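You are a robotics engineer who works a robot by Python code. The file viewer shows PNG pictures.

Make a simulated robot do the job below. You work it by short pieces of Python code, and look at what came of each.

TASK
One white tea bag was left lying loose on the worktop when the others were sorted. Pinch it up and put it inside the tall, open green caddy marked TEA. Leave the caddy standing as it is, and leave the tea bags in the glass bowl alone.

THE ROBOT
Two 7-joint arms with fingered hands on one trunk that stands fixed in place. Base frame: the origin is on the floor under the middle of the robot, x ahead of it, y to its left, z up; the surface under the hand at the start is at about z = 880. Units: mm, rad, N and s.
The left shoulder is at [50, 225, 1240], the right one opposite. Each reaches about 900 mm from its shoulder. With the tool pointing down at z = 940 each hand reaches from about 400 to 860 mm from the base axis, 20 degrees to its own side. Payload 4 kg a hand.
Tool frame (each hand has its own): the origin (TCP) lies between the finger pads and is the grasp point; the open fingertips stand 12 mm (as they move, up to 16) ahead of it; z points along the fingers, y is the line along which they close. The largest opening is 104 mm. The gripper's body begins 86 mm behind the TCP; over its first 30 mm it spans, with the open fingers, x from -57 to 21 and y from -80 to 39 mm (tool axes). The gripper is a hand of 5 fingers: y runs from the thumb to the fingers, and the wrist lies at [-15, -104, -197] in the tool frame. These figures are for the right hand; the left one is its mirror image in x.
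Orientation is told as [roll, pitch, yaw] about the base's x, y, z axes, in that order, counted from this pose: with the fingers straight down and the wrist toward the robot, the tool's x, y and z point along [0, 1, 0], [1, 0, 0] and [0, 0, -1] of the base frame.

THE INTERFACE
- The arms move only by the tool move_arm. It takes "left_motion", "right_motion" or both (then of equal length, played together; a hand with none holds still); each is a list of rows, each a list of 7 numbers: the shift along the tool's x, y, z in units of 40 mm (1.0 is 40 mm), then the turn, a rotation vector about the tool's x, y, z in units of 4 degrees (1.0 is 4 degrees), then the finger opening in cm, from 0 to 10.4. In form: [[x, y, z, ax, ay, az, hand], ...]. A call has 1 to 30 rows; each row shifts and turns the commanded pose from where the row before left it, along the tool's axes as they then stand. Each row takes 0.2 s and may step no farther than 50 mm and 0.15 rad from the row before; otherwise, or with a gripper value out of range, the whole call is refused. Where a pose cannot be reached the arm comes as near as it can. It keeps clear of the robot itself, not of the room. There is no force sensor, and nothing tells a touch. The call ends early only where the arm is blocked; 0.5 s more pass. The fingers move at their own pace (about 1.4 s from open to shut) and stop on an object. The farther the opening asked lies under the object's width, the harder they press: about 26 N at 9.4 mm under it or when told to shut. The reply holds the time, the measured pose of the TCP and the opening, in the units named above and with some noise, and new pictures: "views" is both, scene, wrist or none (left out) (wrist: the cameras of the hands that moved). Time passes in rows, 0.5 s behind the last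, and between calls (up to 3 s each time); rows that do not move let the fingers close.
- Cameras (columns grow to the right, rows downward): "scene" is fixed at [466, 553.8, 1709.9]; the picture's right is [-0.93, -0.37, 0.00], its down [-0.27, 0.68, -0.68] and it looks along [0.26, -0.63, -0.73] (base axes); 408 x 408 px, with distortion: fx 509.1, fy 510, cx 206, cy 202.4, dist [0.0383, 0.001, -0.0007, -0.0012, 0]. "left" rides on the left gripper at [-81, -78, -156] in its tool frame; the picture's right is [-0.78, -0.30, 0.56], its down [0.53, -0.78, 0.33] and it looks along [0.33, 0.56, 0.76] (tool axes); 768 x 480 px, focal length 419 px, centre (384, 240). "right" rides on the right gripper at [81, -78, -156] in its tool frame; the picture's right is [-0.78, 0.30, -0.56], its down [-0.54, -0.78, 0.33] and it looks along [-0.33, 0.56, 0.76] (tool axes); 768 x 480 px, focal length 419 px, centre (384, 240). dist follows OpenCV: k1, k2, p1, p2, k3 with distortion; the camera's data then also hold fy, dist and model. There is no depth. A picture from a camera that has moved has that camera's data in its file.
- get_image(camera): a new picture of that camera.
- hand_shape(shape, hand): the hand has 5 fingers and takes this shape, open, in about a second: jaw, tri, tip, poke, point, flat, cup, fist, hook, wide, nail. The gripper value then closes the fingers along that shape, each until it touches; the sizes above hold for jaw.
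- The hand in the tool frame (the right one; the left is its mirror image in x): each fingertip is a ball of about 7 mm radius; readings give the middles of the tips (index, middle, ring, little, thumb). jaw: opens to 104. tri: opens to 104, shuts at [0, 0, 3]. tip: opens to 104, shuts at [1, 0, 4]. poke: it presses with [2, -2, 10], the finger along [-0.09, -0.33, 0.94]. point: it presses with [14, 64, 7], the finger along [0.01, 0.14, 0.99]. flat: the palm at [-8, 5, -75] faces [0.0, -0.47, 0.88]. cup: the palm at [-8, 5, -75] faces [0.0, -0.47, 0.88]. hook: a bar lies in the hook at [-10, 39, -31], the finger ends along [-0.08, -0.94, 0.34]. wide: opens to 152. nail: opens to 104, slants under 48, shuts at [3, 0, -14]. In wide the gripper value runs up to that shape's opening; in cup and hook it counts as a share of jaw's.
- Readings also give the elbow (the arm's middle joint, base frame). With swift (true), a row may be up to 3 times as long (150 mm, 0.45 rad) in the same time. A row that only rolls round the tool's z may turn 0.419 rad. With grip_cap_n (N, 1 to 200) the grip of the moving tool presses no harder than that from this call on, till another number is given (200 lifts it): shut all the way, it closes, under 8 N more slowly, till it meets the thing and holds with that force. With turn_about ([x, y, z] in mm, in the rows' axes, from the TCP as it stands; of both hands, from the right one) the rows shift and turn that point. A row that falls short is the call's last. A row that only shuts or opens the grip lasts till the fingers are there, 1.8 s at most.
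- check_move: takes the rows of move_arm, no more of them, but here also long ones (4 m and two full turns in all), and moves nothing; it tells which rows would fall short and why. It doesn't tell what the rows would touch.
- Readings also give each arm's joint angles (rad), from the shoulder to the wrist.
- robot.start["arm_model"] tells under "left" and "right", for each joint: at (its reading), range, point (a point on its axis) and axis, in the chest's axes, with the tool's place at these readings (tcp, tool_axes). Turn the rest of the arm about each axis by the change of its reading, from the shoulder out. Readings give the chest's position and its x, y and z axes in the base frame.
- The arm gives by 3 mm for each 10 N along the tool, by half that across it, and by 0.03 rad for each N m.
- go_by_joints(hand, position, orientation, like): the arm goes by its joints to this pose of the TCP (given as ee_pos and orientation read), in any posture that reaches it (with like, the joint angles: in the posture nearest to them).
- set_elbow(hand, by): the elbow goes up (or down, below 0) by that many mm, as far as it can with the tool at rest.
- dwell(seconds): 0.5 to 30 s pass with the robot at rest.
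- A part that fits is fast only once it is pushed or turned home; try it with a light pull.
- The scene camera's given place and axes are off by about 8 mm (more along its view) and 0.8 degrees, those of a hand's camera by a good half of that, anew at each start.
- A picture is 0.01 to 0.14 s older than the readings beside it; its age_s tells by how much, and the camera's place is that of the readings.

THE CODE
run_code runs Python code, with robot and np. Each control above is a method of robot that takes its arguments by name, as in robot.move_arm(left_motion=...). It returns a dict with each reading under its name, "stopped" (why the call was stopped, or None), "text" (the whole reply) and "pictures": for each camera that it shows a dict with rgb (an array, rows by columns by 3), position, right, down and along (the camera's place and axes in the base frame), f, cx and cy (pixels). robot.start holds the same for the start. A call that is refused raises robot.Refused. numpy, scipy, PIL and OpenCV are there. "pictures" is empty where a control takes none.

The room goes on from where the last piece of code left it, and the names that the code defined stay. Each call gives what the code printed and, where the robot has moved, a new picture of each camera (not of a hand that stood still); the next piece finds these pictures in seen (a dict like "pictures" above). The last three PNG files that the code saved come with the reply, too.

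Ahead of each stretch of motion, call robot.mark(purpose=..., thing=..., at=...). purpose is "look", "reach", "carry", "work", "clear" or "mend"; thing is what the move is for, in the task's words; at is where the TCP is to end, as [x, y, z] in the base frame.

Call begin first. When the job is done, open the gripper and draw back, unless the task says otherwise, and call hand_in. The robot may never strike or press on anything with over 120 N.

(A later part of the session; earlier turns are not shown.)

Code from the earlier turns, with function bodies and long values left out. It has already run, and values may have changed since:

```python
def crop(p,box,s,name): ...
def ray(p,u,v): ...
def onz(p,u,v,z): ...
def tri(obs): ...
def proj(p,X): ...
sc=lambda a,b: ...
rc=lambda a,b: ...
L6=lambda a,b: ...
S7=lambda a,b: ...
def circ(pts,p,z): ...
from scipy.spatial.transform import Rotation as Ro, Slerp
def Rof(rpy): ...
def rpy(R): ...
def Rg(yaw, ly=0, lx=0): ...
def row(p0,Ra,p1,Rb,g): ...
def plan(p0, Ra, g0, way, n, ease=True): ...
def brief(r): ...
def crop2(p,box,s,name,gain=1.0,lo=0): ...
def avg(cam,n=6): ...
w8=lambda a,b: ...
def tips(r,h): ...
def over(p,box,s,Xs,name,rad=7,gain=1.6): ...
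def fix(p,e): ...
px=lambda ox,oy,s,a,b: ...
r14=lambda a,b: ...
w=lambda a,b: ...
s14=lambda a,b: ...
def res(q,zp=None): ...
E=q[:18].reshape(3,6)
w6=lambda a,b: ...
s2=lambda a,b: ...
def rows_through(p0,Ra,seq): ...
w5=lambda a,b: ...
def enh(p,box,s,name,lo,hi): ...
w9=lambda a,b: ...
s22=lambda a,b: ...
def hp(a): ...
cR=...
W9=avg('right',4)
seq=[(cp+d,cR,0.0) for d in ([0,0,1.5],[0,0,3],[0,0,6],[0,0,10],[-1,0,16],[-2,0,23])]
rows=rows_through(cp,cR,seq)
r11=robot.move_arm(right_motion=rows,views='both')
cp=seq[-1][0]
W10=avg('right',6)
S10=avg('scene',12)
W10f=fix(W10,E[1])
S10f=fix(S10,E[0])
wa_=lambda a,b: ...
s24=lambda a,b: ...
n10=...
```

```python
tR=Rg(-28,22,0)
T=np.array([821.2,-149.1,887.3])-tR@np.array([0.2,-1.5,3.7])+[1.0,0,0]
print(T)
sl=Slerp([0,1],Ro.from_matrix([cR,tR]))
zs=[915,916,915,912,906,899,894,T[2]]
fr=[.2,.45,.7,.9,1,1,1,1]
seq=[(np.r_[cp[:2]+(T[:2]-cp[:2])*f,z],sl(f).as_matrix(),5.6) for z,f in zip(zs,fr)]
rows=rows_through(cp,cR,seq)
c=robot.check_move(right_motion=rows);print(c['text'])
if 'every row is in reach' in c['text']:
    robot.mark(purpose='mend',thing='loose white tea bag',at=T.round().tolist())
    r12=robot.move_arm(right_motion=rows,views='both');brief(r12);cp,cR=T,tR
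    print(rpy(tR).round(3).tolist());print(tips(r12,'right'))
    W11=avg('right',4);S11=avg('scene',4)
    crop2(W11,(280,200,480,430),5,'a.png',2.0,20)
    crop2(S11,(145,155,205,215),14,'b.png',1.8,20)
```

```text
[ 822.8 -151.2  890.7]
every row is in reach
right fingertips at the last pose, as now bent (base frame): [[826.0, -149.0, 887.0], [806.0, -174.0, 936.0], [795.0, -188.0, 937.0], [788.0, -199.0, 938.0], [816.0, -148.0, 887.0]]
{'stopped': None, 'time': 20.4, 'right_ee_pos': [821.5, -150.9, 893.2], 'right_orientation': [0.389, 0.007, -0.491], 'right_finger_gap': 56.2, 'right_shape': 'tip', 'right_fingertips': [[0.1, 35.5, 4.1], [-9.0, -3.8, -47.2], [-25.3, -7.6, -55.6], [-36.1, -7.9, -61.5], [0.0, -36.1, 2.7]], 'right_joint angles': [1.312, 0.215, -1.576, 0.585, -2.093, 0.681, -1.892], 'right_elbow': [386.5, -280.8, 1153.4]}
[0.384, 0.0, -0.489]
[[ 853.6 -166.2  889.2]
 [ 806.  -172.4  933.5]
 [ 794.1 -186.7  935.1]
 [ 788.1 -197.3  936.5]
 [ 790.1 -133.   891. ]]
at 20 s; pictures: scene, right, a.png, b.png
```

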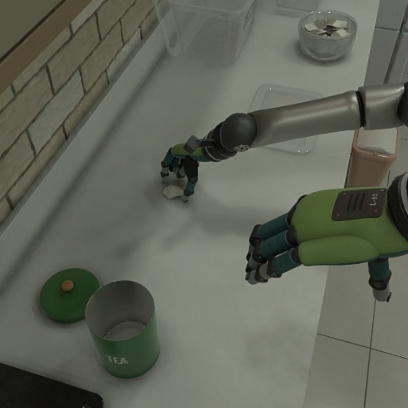

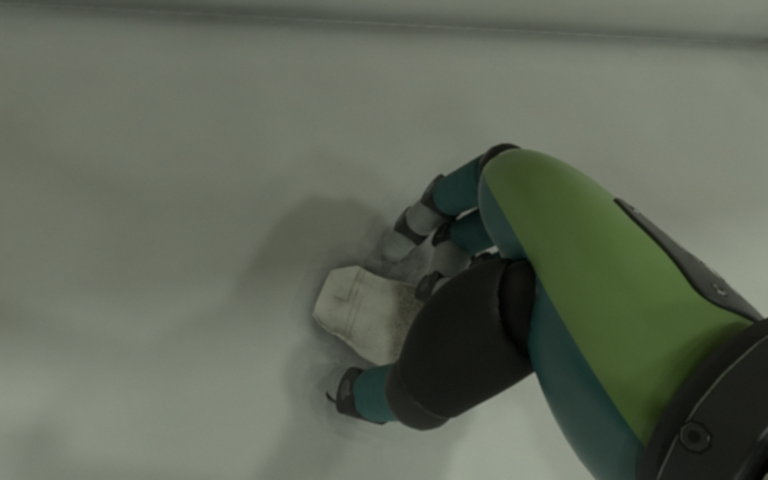

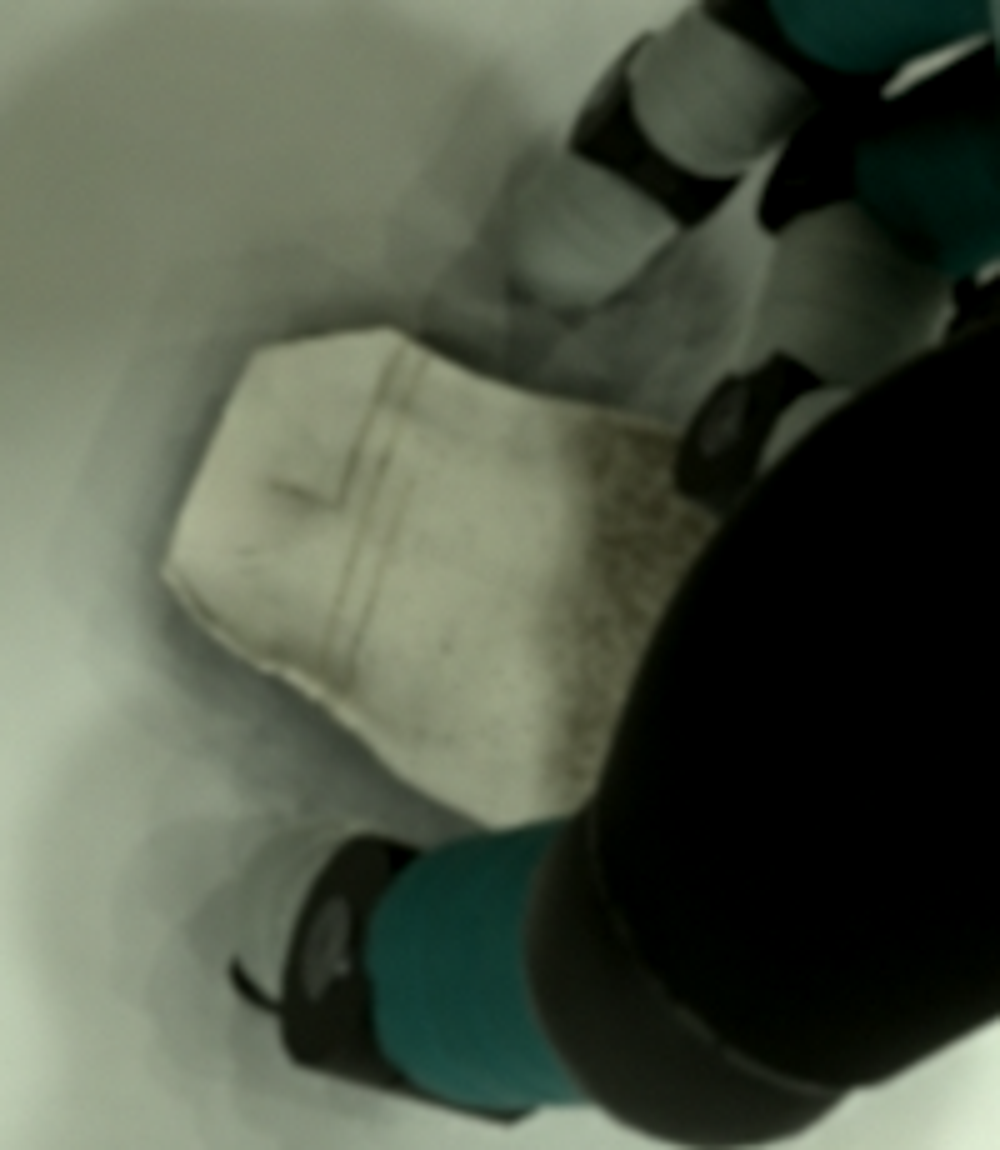

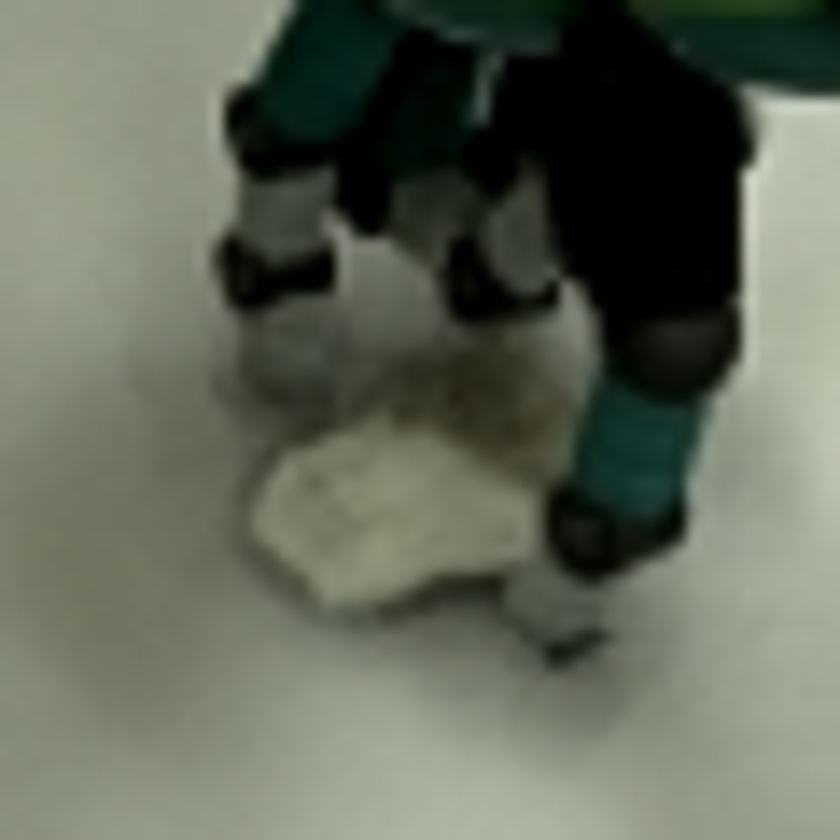

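```python
tp=cp+[0,0,-1.0]
robot.mark(purpose='mend',thing='loose white tea bag',at=tp.round().tolist())
r13=robot.move_arm(right_motion=[row(cp,cR,tp,cR,0.6),[0,0,0,0,0,0,.6],[0,0,0,0,0,0,.6],[0,0,0,0,0,0,.6],[0,0,0,0,0,0,.6]],grip_cap_n=16,views='both');brief(r13);cp=tp
print(tips(r13,'right'))
W12=avg('right',4);S12=avg('scene',4)
crop2(W12,(290,230,450,390),7,'a.png',2.4,20)
crop2(S12,(145,155,205,215),14,'b.png',1.8,20)
```

```text
{'stopped': None, 'time': 21.9, 'right_ee_pos': [822.1, -150.2, 890.1], 'right_orientation': [0.383, 0.0, -0.488], 'right_finger_gap': 9.8, 'right_shape': 'tip', 'right_fingertips': [[3.4, -1.3, 0.7], [-8.6, -2.4, -50.6], [-24.7, -6.4, -58.3], [-35.9, -7.8, -64.3], [1.2, -8.1, -0.8]], 'right_joint angles': [1.309, 0.211, -1.58, 0.578, -2.098, 0.675, -1.89], 'right_elbow': [383.9, -277.2, 1149.7]}
[[ 822.6 -146.6  890.7]
 [ 807.4 -172.8  933.8]
 [ 795.5 -186.7  934.9]
 [ 788.3 -197.2  936.3]
 [ 815.3 -145.7  891.3]]
at 22 s; pictures: scene, right, a.png, b.png
```

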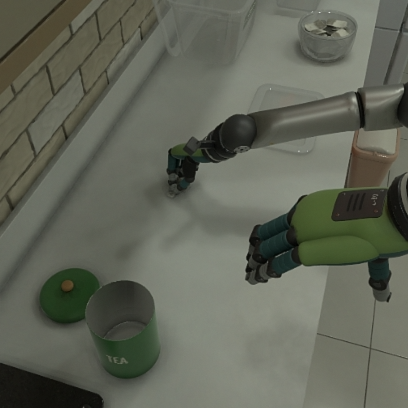

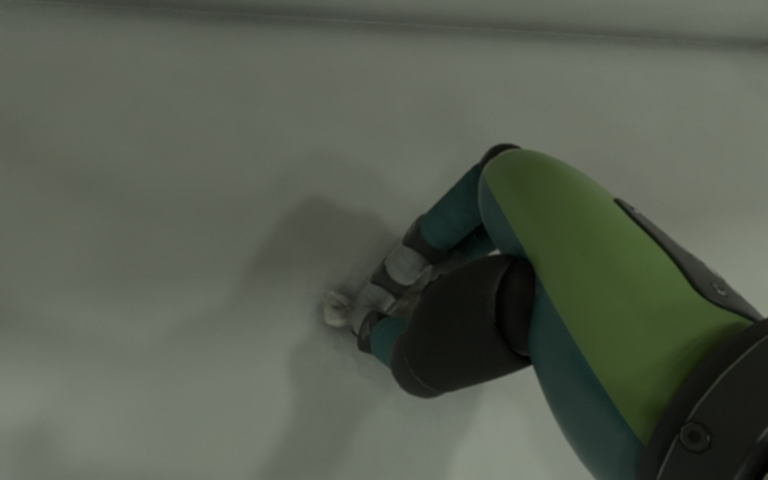

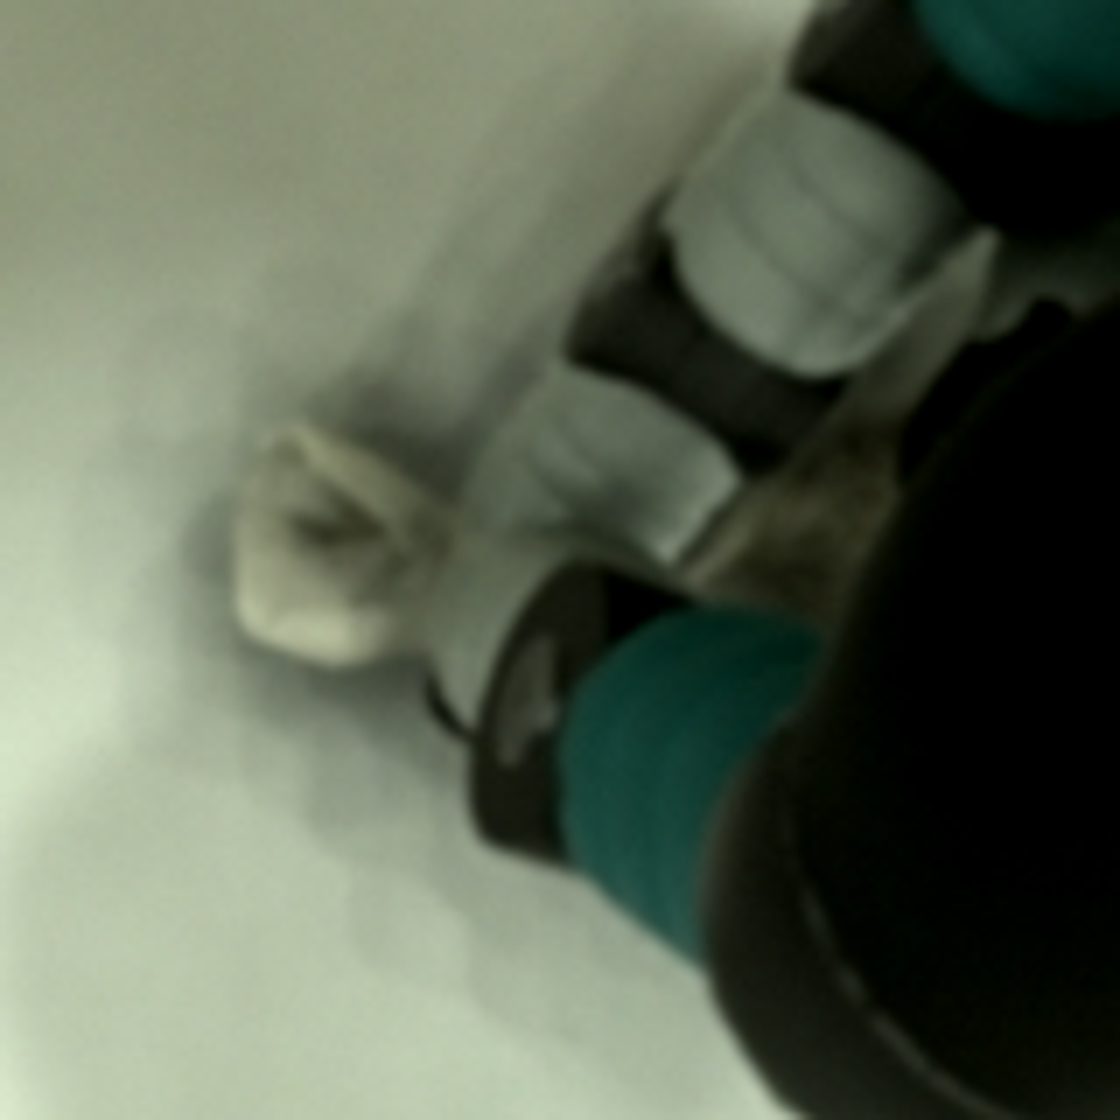

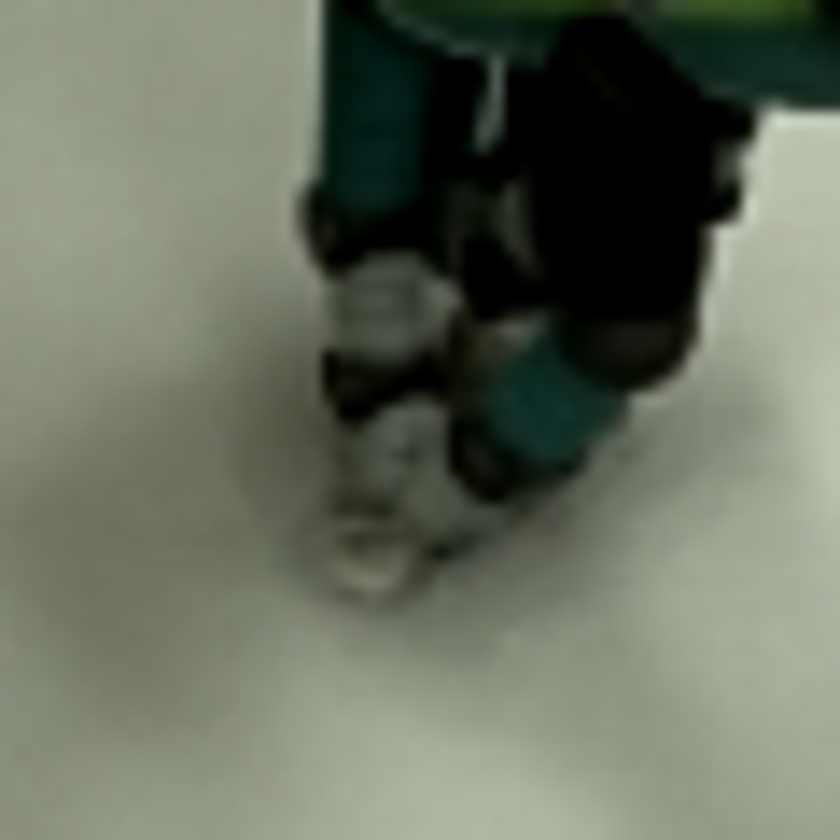

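```python
seq=[(cp+d,cR,0.6) for d in ([0,0,3],[0,0,8],[0,0,15],[-1,0,24],[-2,1,34])]
rows=rows_through(cp,cR,seq)
robot.mark(purpose='carry',thing='loose white tea bag',at=seq[-1][0].round().tolist())
r14=robot.move_arm(right_motion=rows,views='both');brief(r14);cp=seq[-1][0]
W13=avg('right',3);S13=avg('scene',3)
crop2(W13,(280,230,480,430),5,'a.png',2.0,20)
crop2(S13,(145,150,205,210),14,'b.png',1.8,20)
```

```text
{'stopped': None, 'time': 23.8, 'right_ee_pos': [819.2, -151.3, 924.1], 'right_orientation': [0.38, -0.002, -0.488], 'right_finger_gap': 4.5, 'right_shape': 'tip', 'right_fingertips': [[0.7, 10.0, 4.7], [-8.5, -2.2, -46.6], [-25.0, -5.8, -57.2], [-36.2, -8.7, -62.8], [0.0, -10.7, 2.3]], 'right_joint angles': [1.36, 0.269, -1.587, 0.7, -2.114, 0.745, -1.84], 'right_elbow': [384.9, -298.3, 1167.6]}
at 24 s; pictures: scene, right, a.png, b.png
```

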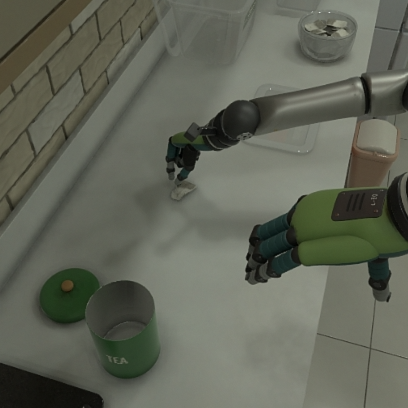

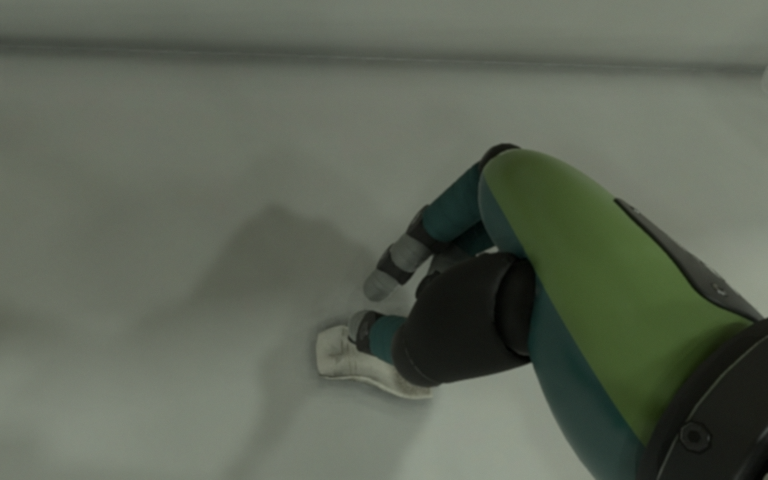

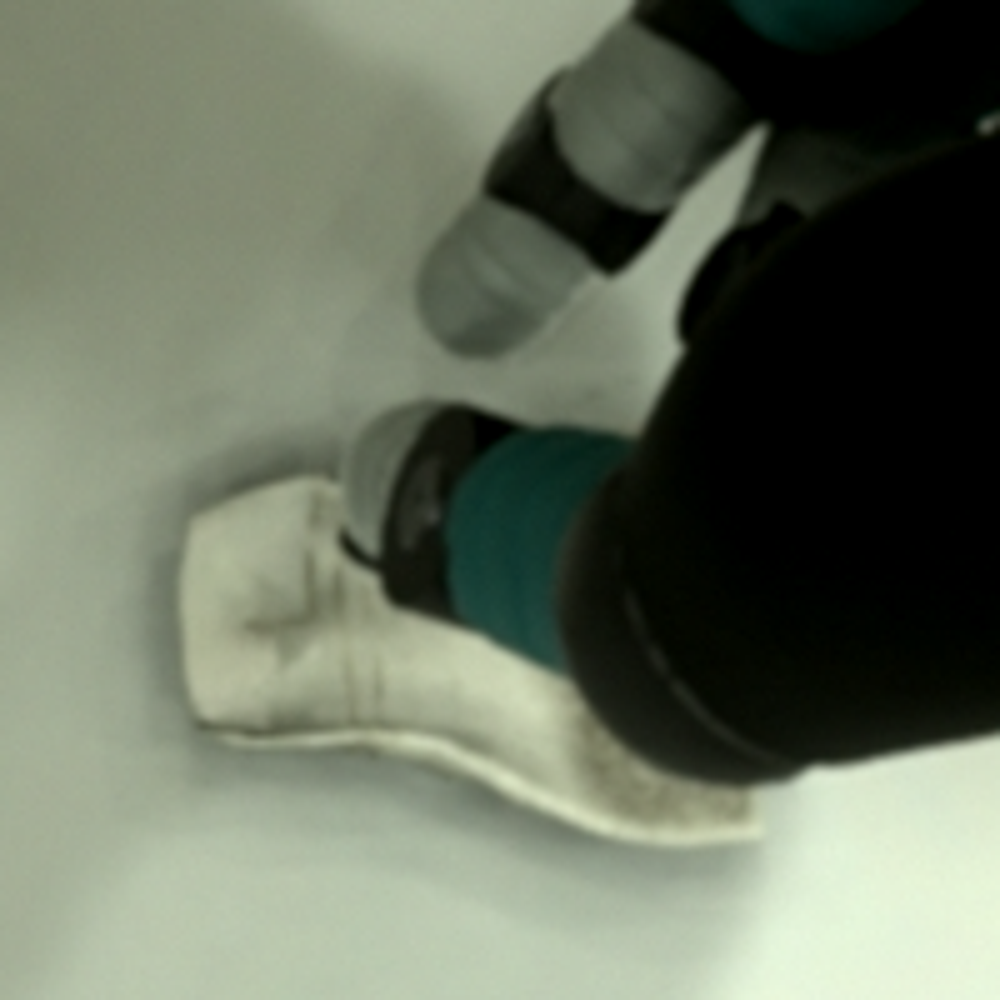

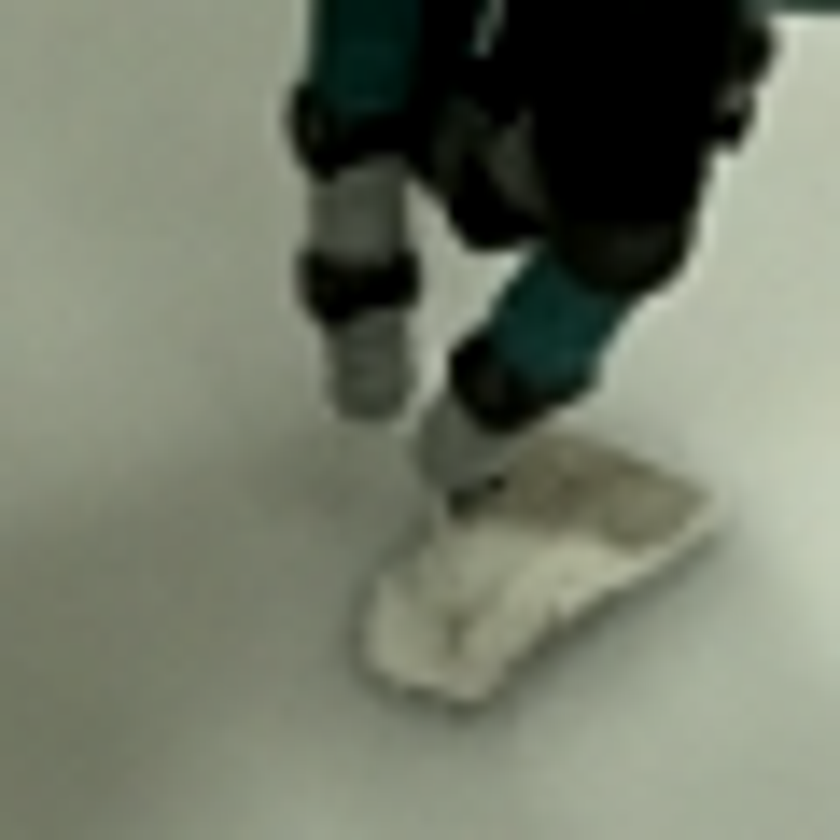

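```python
W13=avg('right',6);S13=avg('scene',12)
W13f=fix(W13,E[1]);S13f=fix(S13,E[0])
crop2(W13,(305,305,445,415),8,'a.png',2.4,55)
crop2(S13,(160,172,205,206),24,'b.png',2.4,50)
for yaw,ly,lx in [(-13,0,0),(-13,8,0),(-13,15,0),(-13,20,0),(-13,8,3),(-20,15,0),(-20,20,0)]:
    r=robot.check_move(right_motion=[row(cp,cR,[810,-150,878],Rg(yaw,ly,lx),6)])
    print(yaw,ly,lx,r['text'].split('\n')[0])
```

```text
-13 0 0 every row is in reach
-13 8 0 every row is in reach
-13 15 0 every row is in reach
-13 20 0 every row is in reach
-13 8 3 every row is in reach
-20 15 0 every row is in reach
-20 20 0 every row is in reach
at 24 s; pictures: scene, a.png, b.png
```

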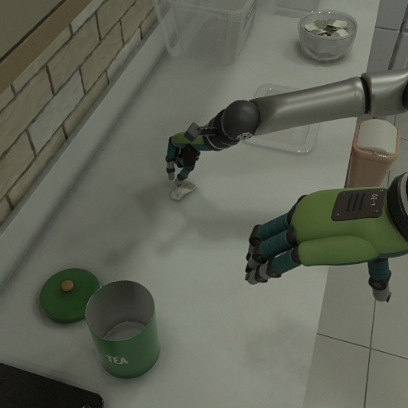

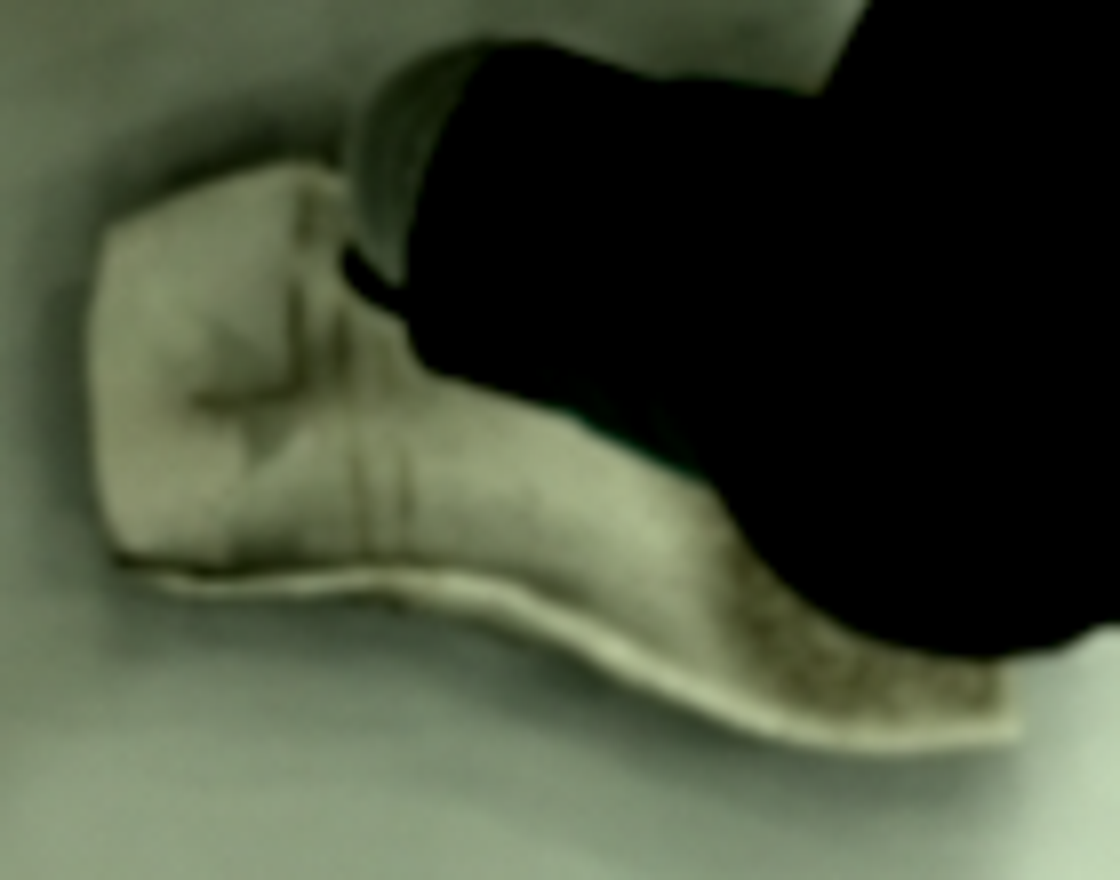

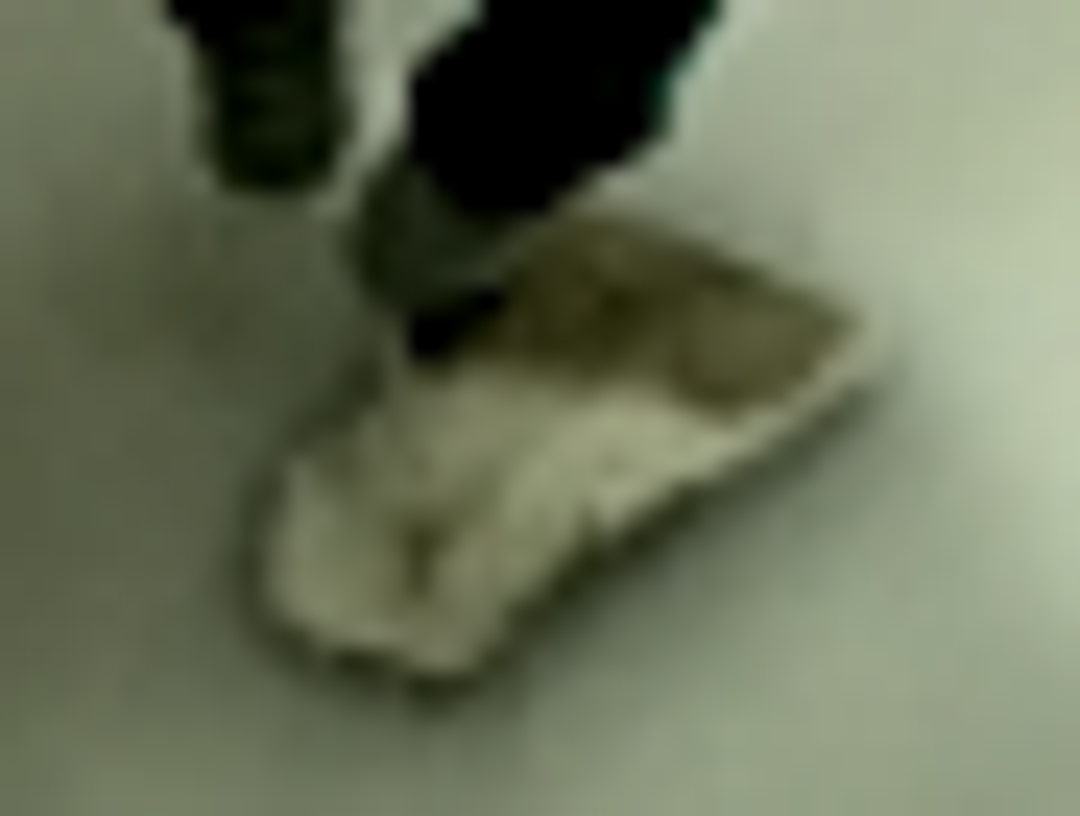

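```python
robot.mark(purpose='mend',thing='loose white tea bag',at=[810,-150,880])
r15=robot.hand_shape(shape='nail',hand='right');brief(r15)
_=avg('right',4)
W14=avg('right',6);S14=avg('scene',12)
W14f=fix(W14,E[1]);S14f=fix(S14,E[0])
crop2(W14,(305,305,445,415),8,'a.png',2.4,55)
crop2(S14,(160,172,205,206),24,'b.png',2.4,50)
```

```text
{'stopped': None, 'time': 24.7, 'right_ee_pos': [819.1, -151.2, 923.9], 'right_orientation': [0.384, 0.0, -0.489], 'right_finger_gap': 97.9, 'right_shape': 'nail', 'right_fingertips': [[0.3, 57.2, 3.0], [-8.5, -2.2, -46.6], [-25.1, -7.1, -56.1], [-35.1, -7.9, -61.7], [-0.2, -57.6, 1.7]], 'right_joint angles': [1.36, 0.269, -1.585, 0.698, -2.114, 0.745, -1.84], 'right_elbow': [384.9, -298.3, 1167.6]}
at 25 s; pictures: scene, right, a.png, b.png
```

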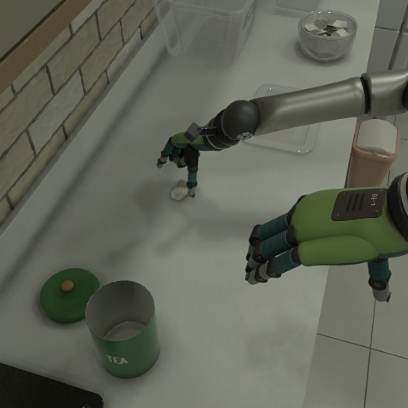

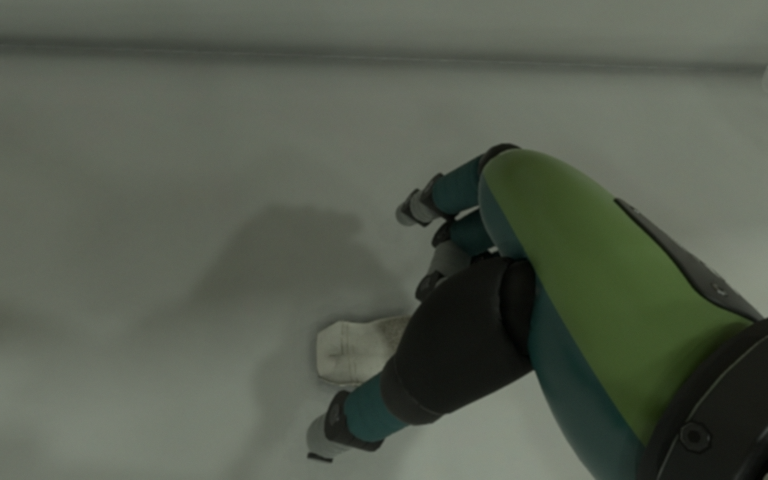

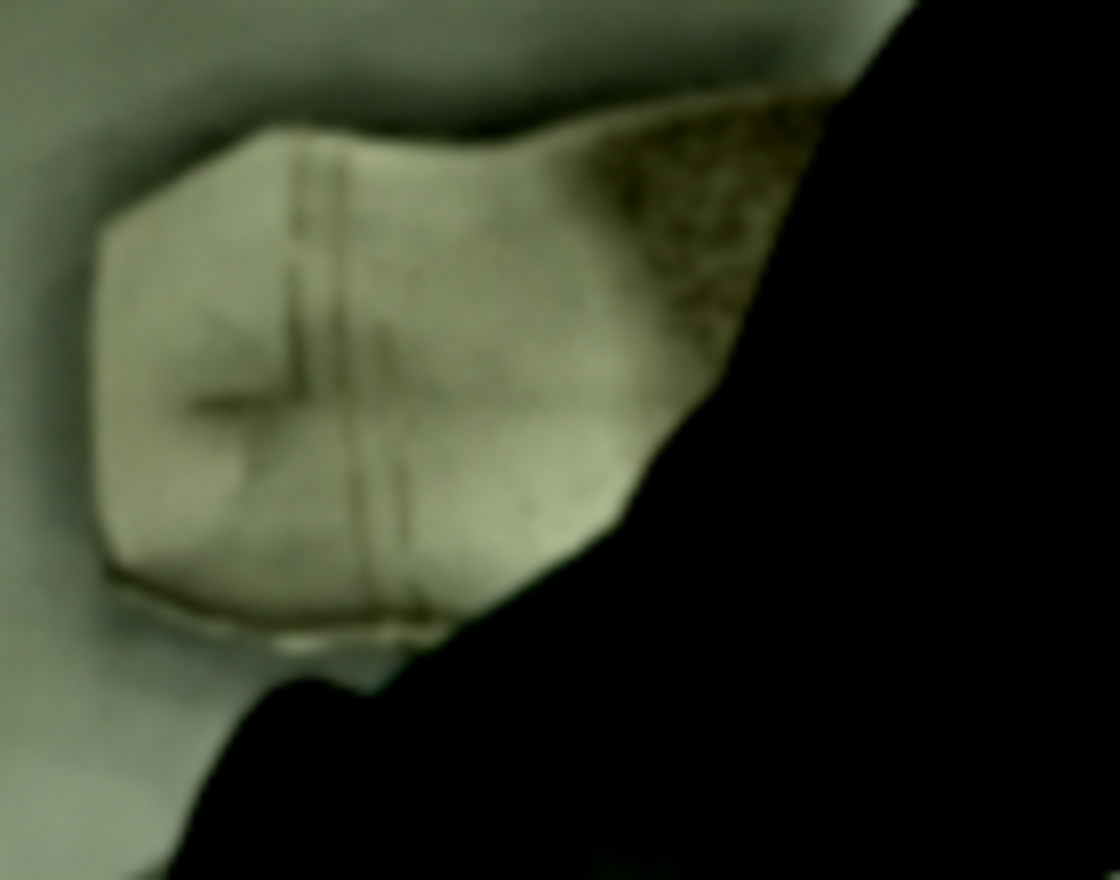

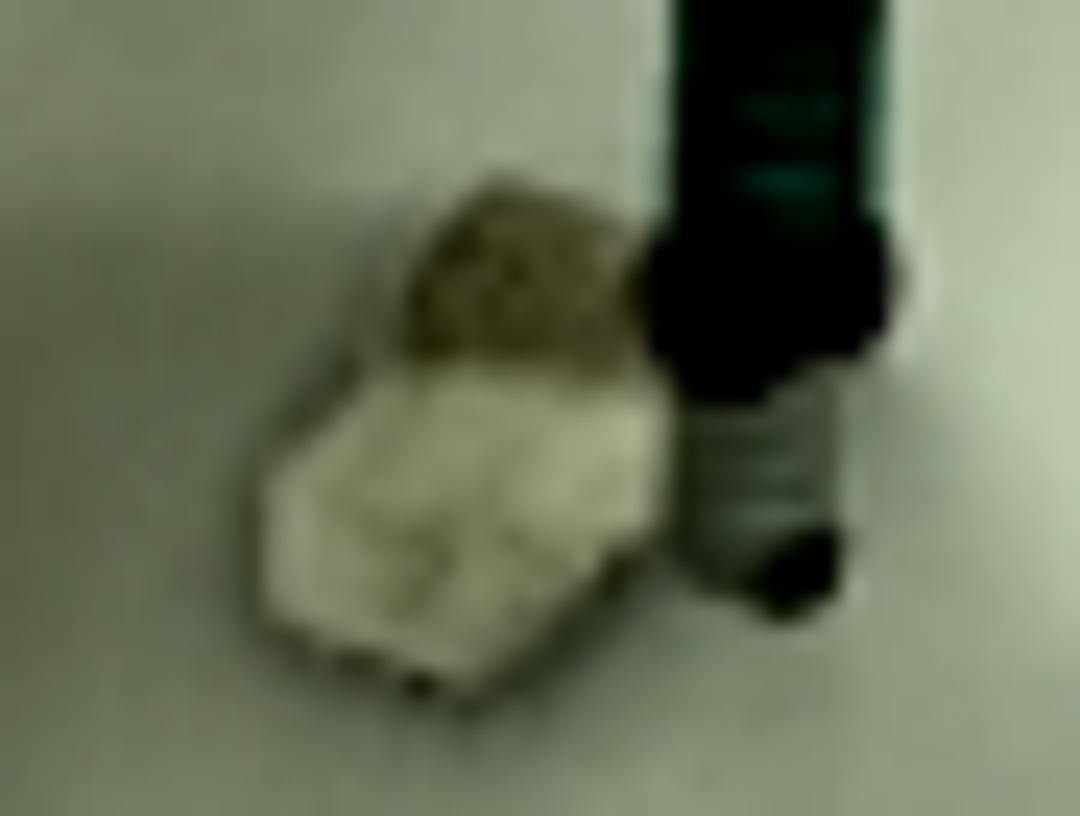

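```python
wb=lambda a,b:px(305,305,8,a,b); sb=lambda a,b:px(160,172,24,a,b)
n14={'top+y':(wb(108,575),sb(465,690)),'top-y':(wb(103,228),sb(275,610)),'sh-y':(wb(272,125),sb(268,490)),'sh+y':(wb(290,650),sb(590,570)),'staple':(wb(240,403),sb(425,560)),'tea-y':(wb(570,135),sb(400,345))}
for k,(a,b) in n14.items(): print(k,*tri([(W14f,*a),(S14f,*b)]))
print('bot-y',onz(S14f,*sb(503,172),887))
n13={'bot+y':(wb(1022,730),sb(885,335)),'tea+y':(wb(790,735),sb(750,435)),'neck+y':(wb(480,590),sb(610,515))}
for k,(a,b) in n13.items(): print(k,*tri([(W13f,*a),(S13f,*b)]))
for u in ((480,148),(650,105),(830,82)): print(onz(W14f,*wb(*u),888))
```

```text
top+y [ 800.3 -126.1  886. ] [0.2, 0.2]
top-y [ 820.8 -127.8  887.2] [0.7, 0.7]
sh-y [ 826.1 -138.9  889.9] [0.4, 0.4]
sh+y [ 792.1 -135.2  896.2] [0.4, 0.4]
staple [ 808.  -134.5  891.9] [0.2, 0.2]
tea-y [ 821.9 -158.   892.5] [1.1, 1.1]
bot-y [ 823.4 -187.   887. ]
bot+y [ 783.6 -184.1  882.9] [0.3, 0.3]
tea+y [ 787.4 -167.   884.7] [2.2, 2.2]
neck+y [ 795.9 -148.7  888.6] [0.1, 0.1]
[ 824.2 -152.9  888. ]
[ 826.1 -165.   888. ]
[ 826.5 -178.   888. ]
at 25 s; pictures: none, as the robot has not moved
```

```python
tR=Rg(-6,4,0)
T=np.array([808.5,-159.5,914.])
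rows,pts=plan(cp,cR,4.8,[(T,tR,4.8)],6)
c=robot.check_move(right_motion=rows+[row(T,tR,[808.5,-159.5,874],tR,4.8)]);print(c['text'])
if 'every row is in reach' in c['text']:
    robot.mark(purpose='mend',thing='loose white tea bag',at=T.round().tolist())
    r16=robot.move_arm(right_motion=rows,grip_cap_n=2,views='both');brief(r16);cp,cR=T,tR
    print(rpy(tR).round(3).tolist());print(tips(r16,'right'))
    W15=avg('right',4);S15=avg('scene',8)
    crop2(W15,(270,200,490,430),5,'a.png',2.0,20)
    crop2(S15,(150,140,220,210),14,'b.png',1.8,20)
```

```text
every row is in reach
right fingertips at the last pose, as now bent (base frame): [[864.0, -165.0, 871.0], [803.0, -171.0, 920.0], [797.0, -187.0, 928.0], [795.0, -198.0, 933.0], [750.0, -153.0, 872.0]]
{'stopped': None, 'time': 26.4, 'right_ee_pos': [807.4, -158.6, 914.0], 'right_orientation': [0.07, -0.002, -0.105], 'right_finger_gap': 48.3, 'right_shape': 'nail', 'right_fingertips': [[1.4, 30.1, -12.5], [-8.5, -2.2, -46.6], [-25.1, -7.1, -56.1], [-35.1, -7.9, -61.7], [1.7, -31.7, -13.8]], 'right_joint angles': [1.379, 0.199, -1.595, 0.559, -1.943, 0.789, -2.487], 'right_elbow': [389.9, -272.5, 1173.0]}
[0.07, 0.0, -0.105]
[[ 837.4 -161.2  926.6]
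 [ 803.9 -170.   959.9]
 [ 797.2 -186.6  968.2]
 [ 795.3 -196.9  973.1]
 [ 775.9 -154.5  927.8]]
at 26 s; pictures: scene, right, a.png, b.png
```

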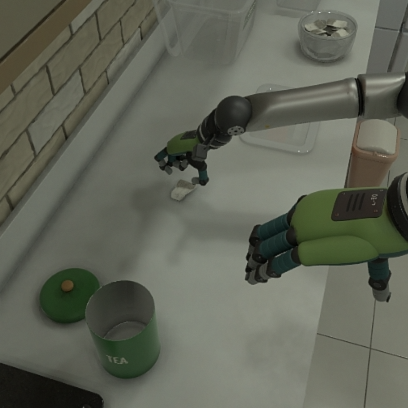

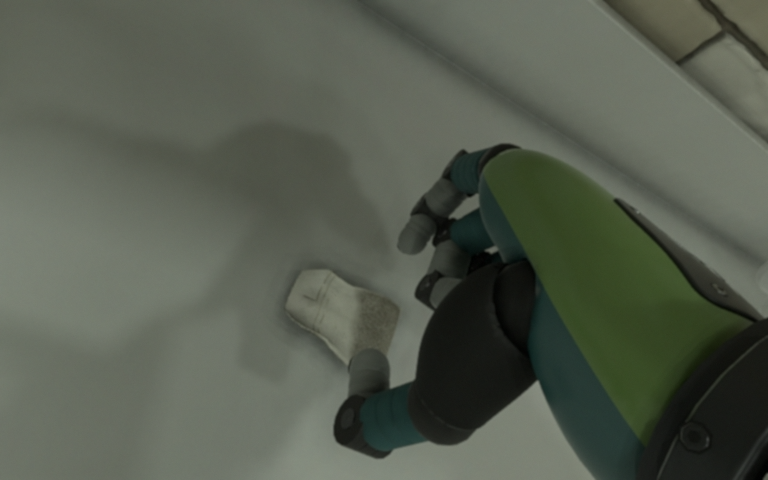

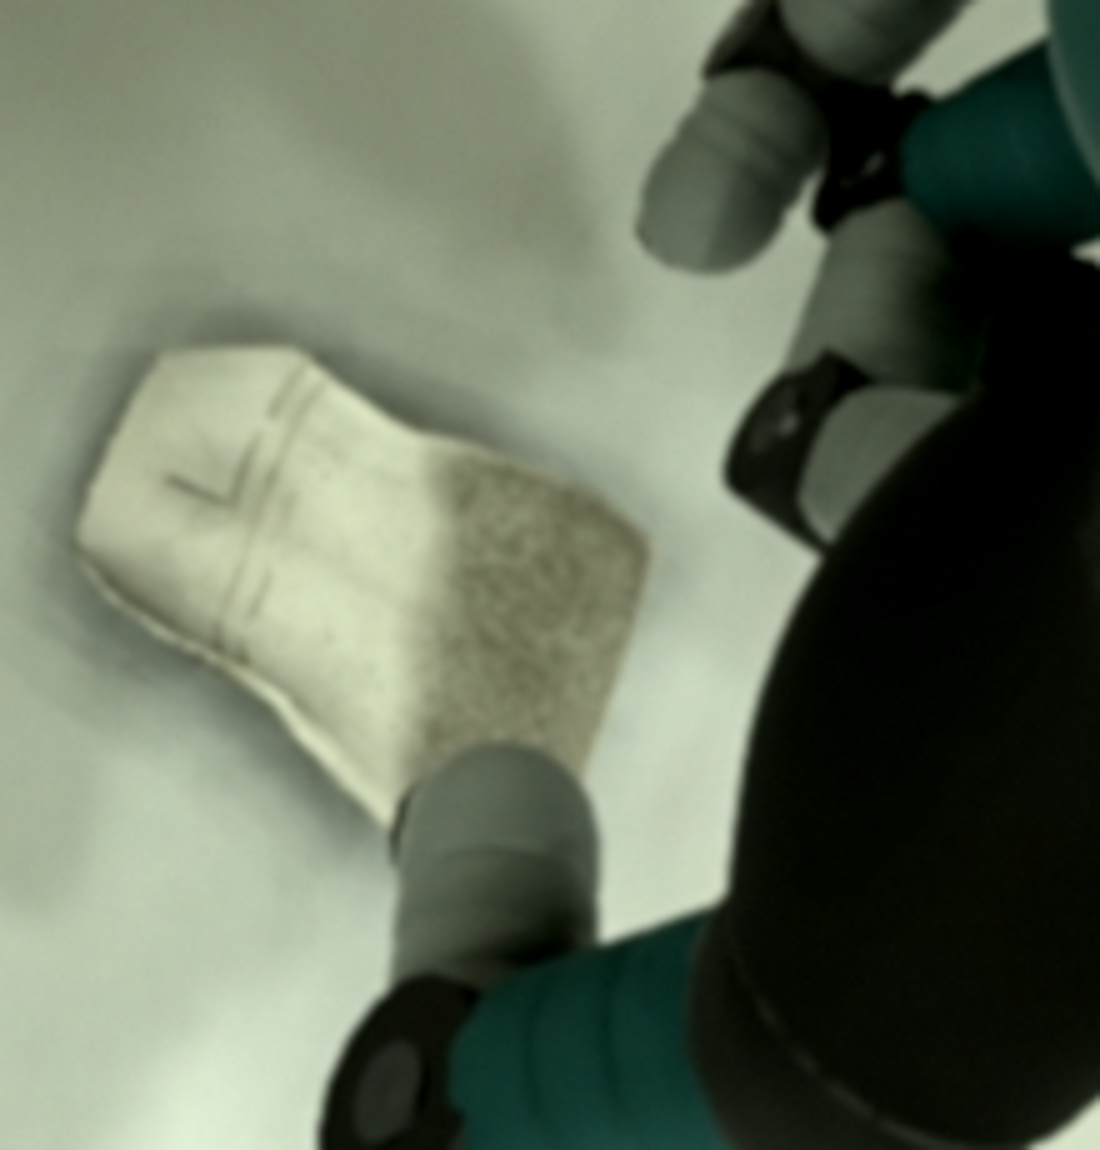

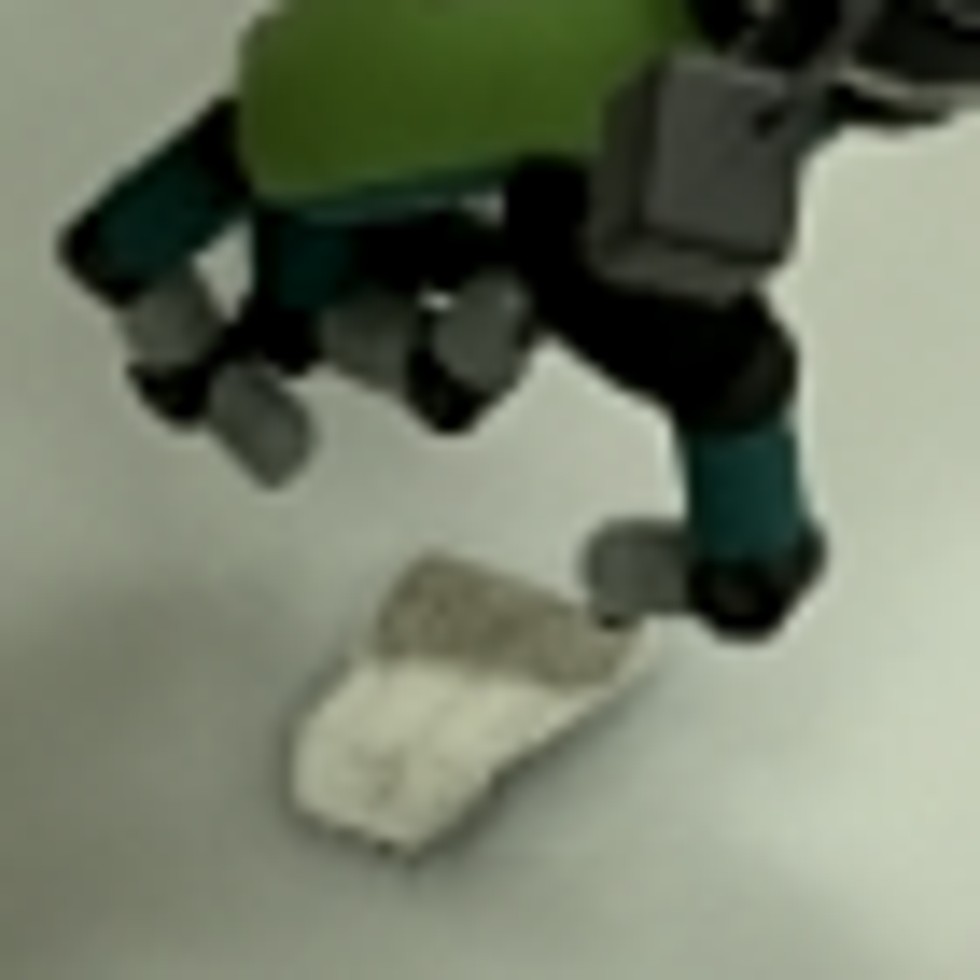

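```python
W15f=fix(W15,E[1]);S15f=fix(S15,E[0])
wc=lambda a,b:px(270,200,5,a,b); sc_=lambda a,b:px(150,140,14,a,b)
n15={'top+y':(wc(76,545),sc_(412,858)),'top-y':(wc(163,352),sc_(295,800)),'sh-y':(wc(298,347),sc_(293,728)),'bot-y':(wc(652,540),sc_(432,550)),'tea-y':(wc(432,437),sc_(368,648)),'tea+y':(wc(395,828),sc_(592,708)),'staple':(wc(200,492),sc_(385,775))}
for k,(a,b) in n15.items(): print(k,*tri([(W15f,*a),(S15f,*b)]))
for u in ((215,660),(275,705),(330,770),(390,828)): print('+y',onz(W15f,*wc(*u),888),onz(W15f,*wc(*u),885))
for u in ((360,402),(420,432),(500,455),(580,480)): print('-y',onz(W15f,*wc(*u),888),onz(W15f,*wc(*u),885))
```

```text
top+y [ 801.9 -126.4  884.2] [1.3, 1.3]
top-y [ 821.4 -126.5  889.8] [1.2, 1.2]
sh-y [ 827.1 -138.8  891.8] [1.1, 1.1]
bot-y [ 822.5 -181.9  893. ] [1.5, 1.5]
tea-y [ 820.  -152.3  899.8] [1.4, 1.4]
tea+y [ 787.7 -165.9  884.4] [0.9, 0.9]
staple [ 808.9 -134.   892.6] [0.8, 0.8]
+y [ 796.6 -141.8  888. ] [ 797.5 -142.7  885. ]
+y [ 794.6 -148.9  888. ] [ 795.5 -149.9  885. ]
+y [ 790.7 -156.1  888. ] [ 791.5 -157.2  885. ]
+y [ 787.5 -163.6  888. ] [ 788.3 -164.9  885. ]
-y [ 827.4 -148.3  888. ] [ 828.8 -149.3  885. ]
-y [ 827.  -155.6  888. ] [ 828.4 -156.7  885. ]
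-y [ 828.4 -165.   888. ] [ 829.8 -166.3  885. ]
-y [ 829.6 -174.9  888. ] [ 831.  -176.3  885. ]
at 26 s; pictures: none, as the robot has not moved
```

```python
T=np.array([810.1,-160.3,877.3])
seq=[(np.array([x,y,z]),cR,4.8) for x,y,z in [(809.3,-159.9,908),(810.1,-160.3,898),(810.1,-160.3,889),(810.1,-160.3,882),T]]
rows=rows_through(cp,cR,seq)
robot.mark(purpose='mend',thing='loose white tea bag',at=T.round().tolist())
r17=robot.move_arm(right_motion=rows,views='both');brief(r17);cp=T
print(tips(r17,'right'))
W16=avg('right',4);S16=avg('scene',8)
crop2(W16,(290,200,490,430),5,'a.png',2.0,20)
crop2(S16,(150,150,220,215),14,'b.png',1.8,20)
```

```text
{'stopped': None, 'time': 27.6, 'right_ee_pos': [809.3, -159.1, 876.5], 'right_orientation': [0.072, -0.002, -0.107], 'right_finger_gap': 48.2, 'right_shape': 'nail', 'right_fingertips': [[0.6, 31.4, -14.6], [-8.5, -2.2, -46.6], [-25.1, -7.1, -56.1], [-35.1, -7.9, -61.7], [1.7, -31.7, -13.8]], 'right_joint angles': [1.319, 0.12, -1.574, 0.393, -1.906, 0.714, -2.583], 'right_elbow': [387.7, -243.9, 1153.7]}
[[ 840.4 -162.9  891.2]
 [ 805.8 -170.6  922.4]
 [ 799.  -187.2  930.6]
 [ 797.1 -197.5  935.5]
 [ 777.8 -155.   890.3]]
at 28 s; pictures: scene, right, a.png, b.png
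```

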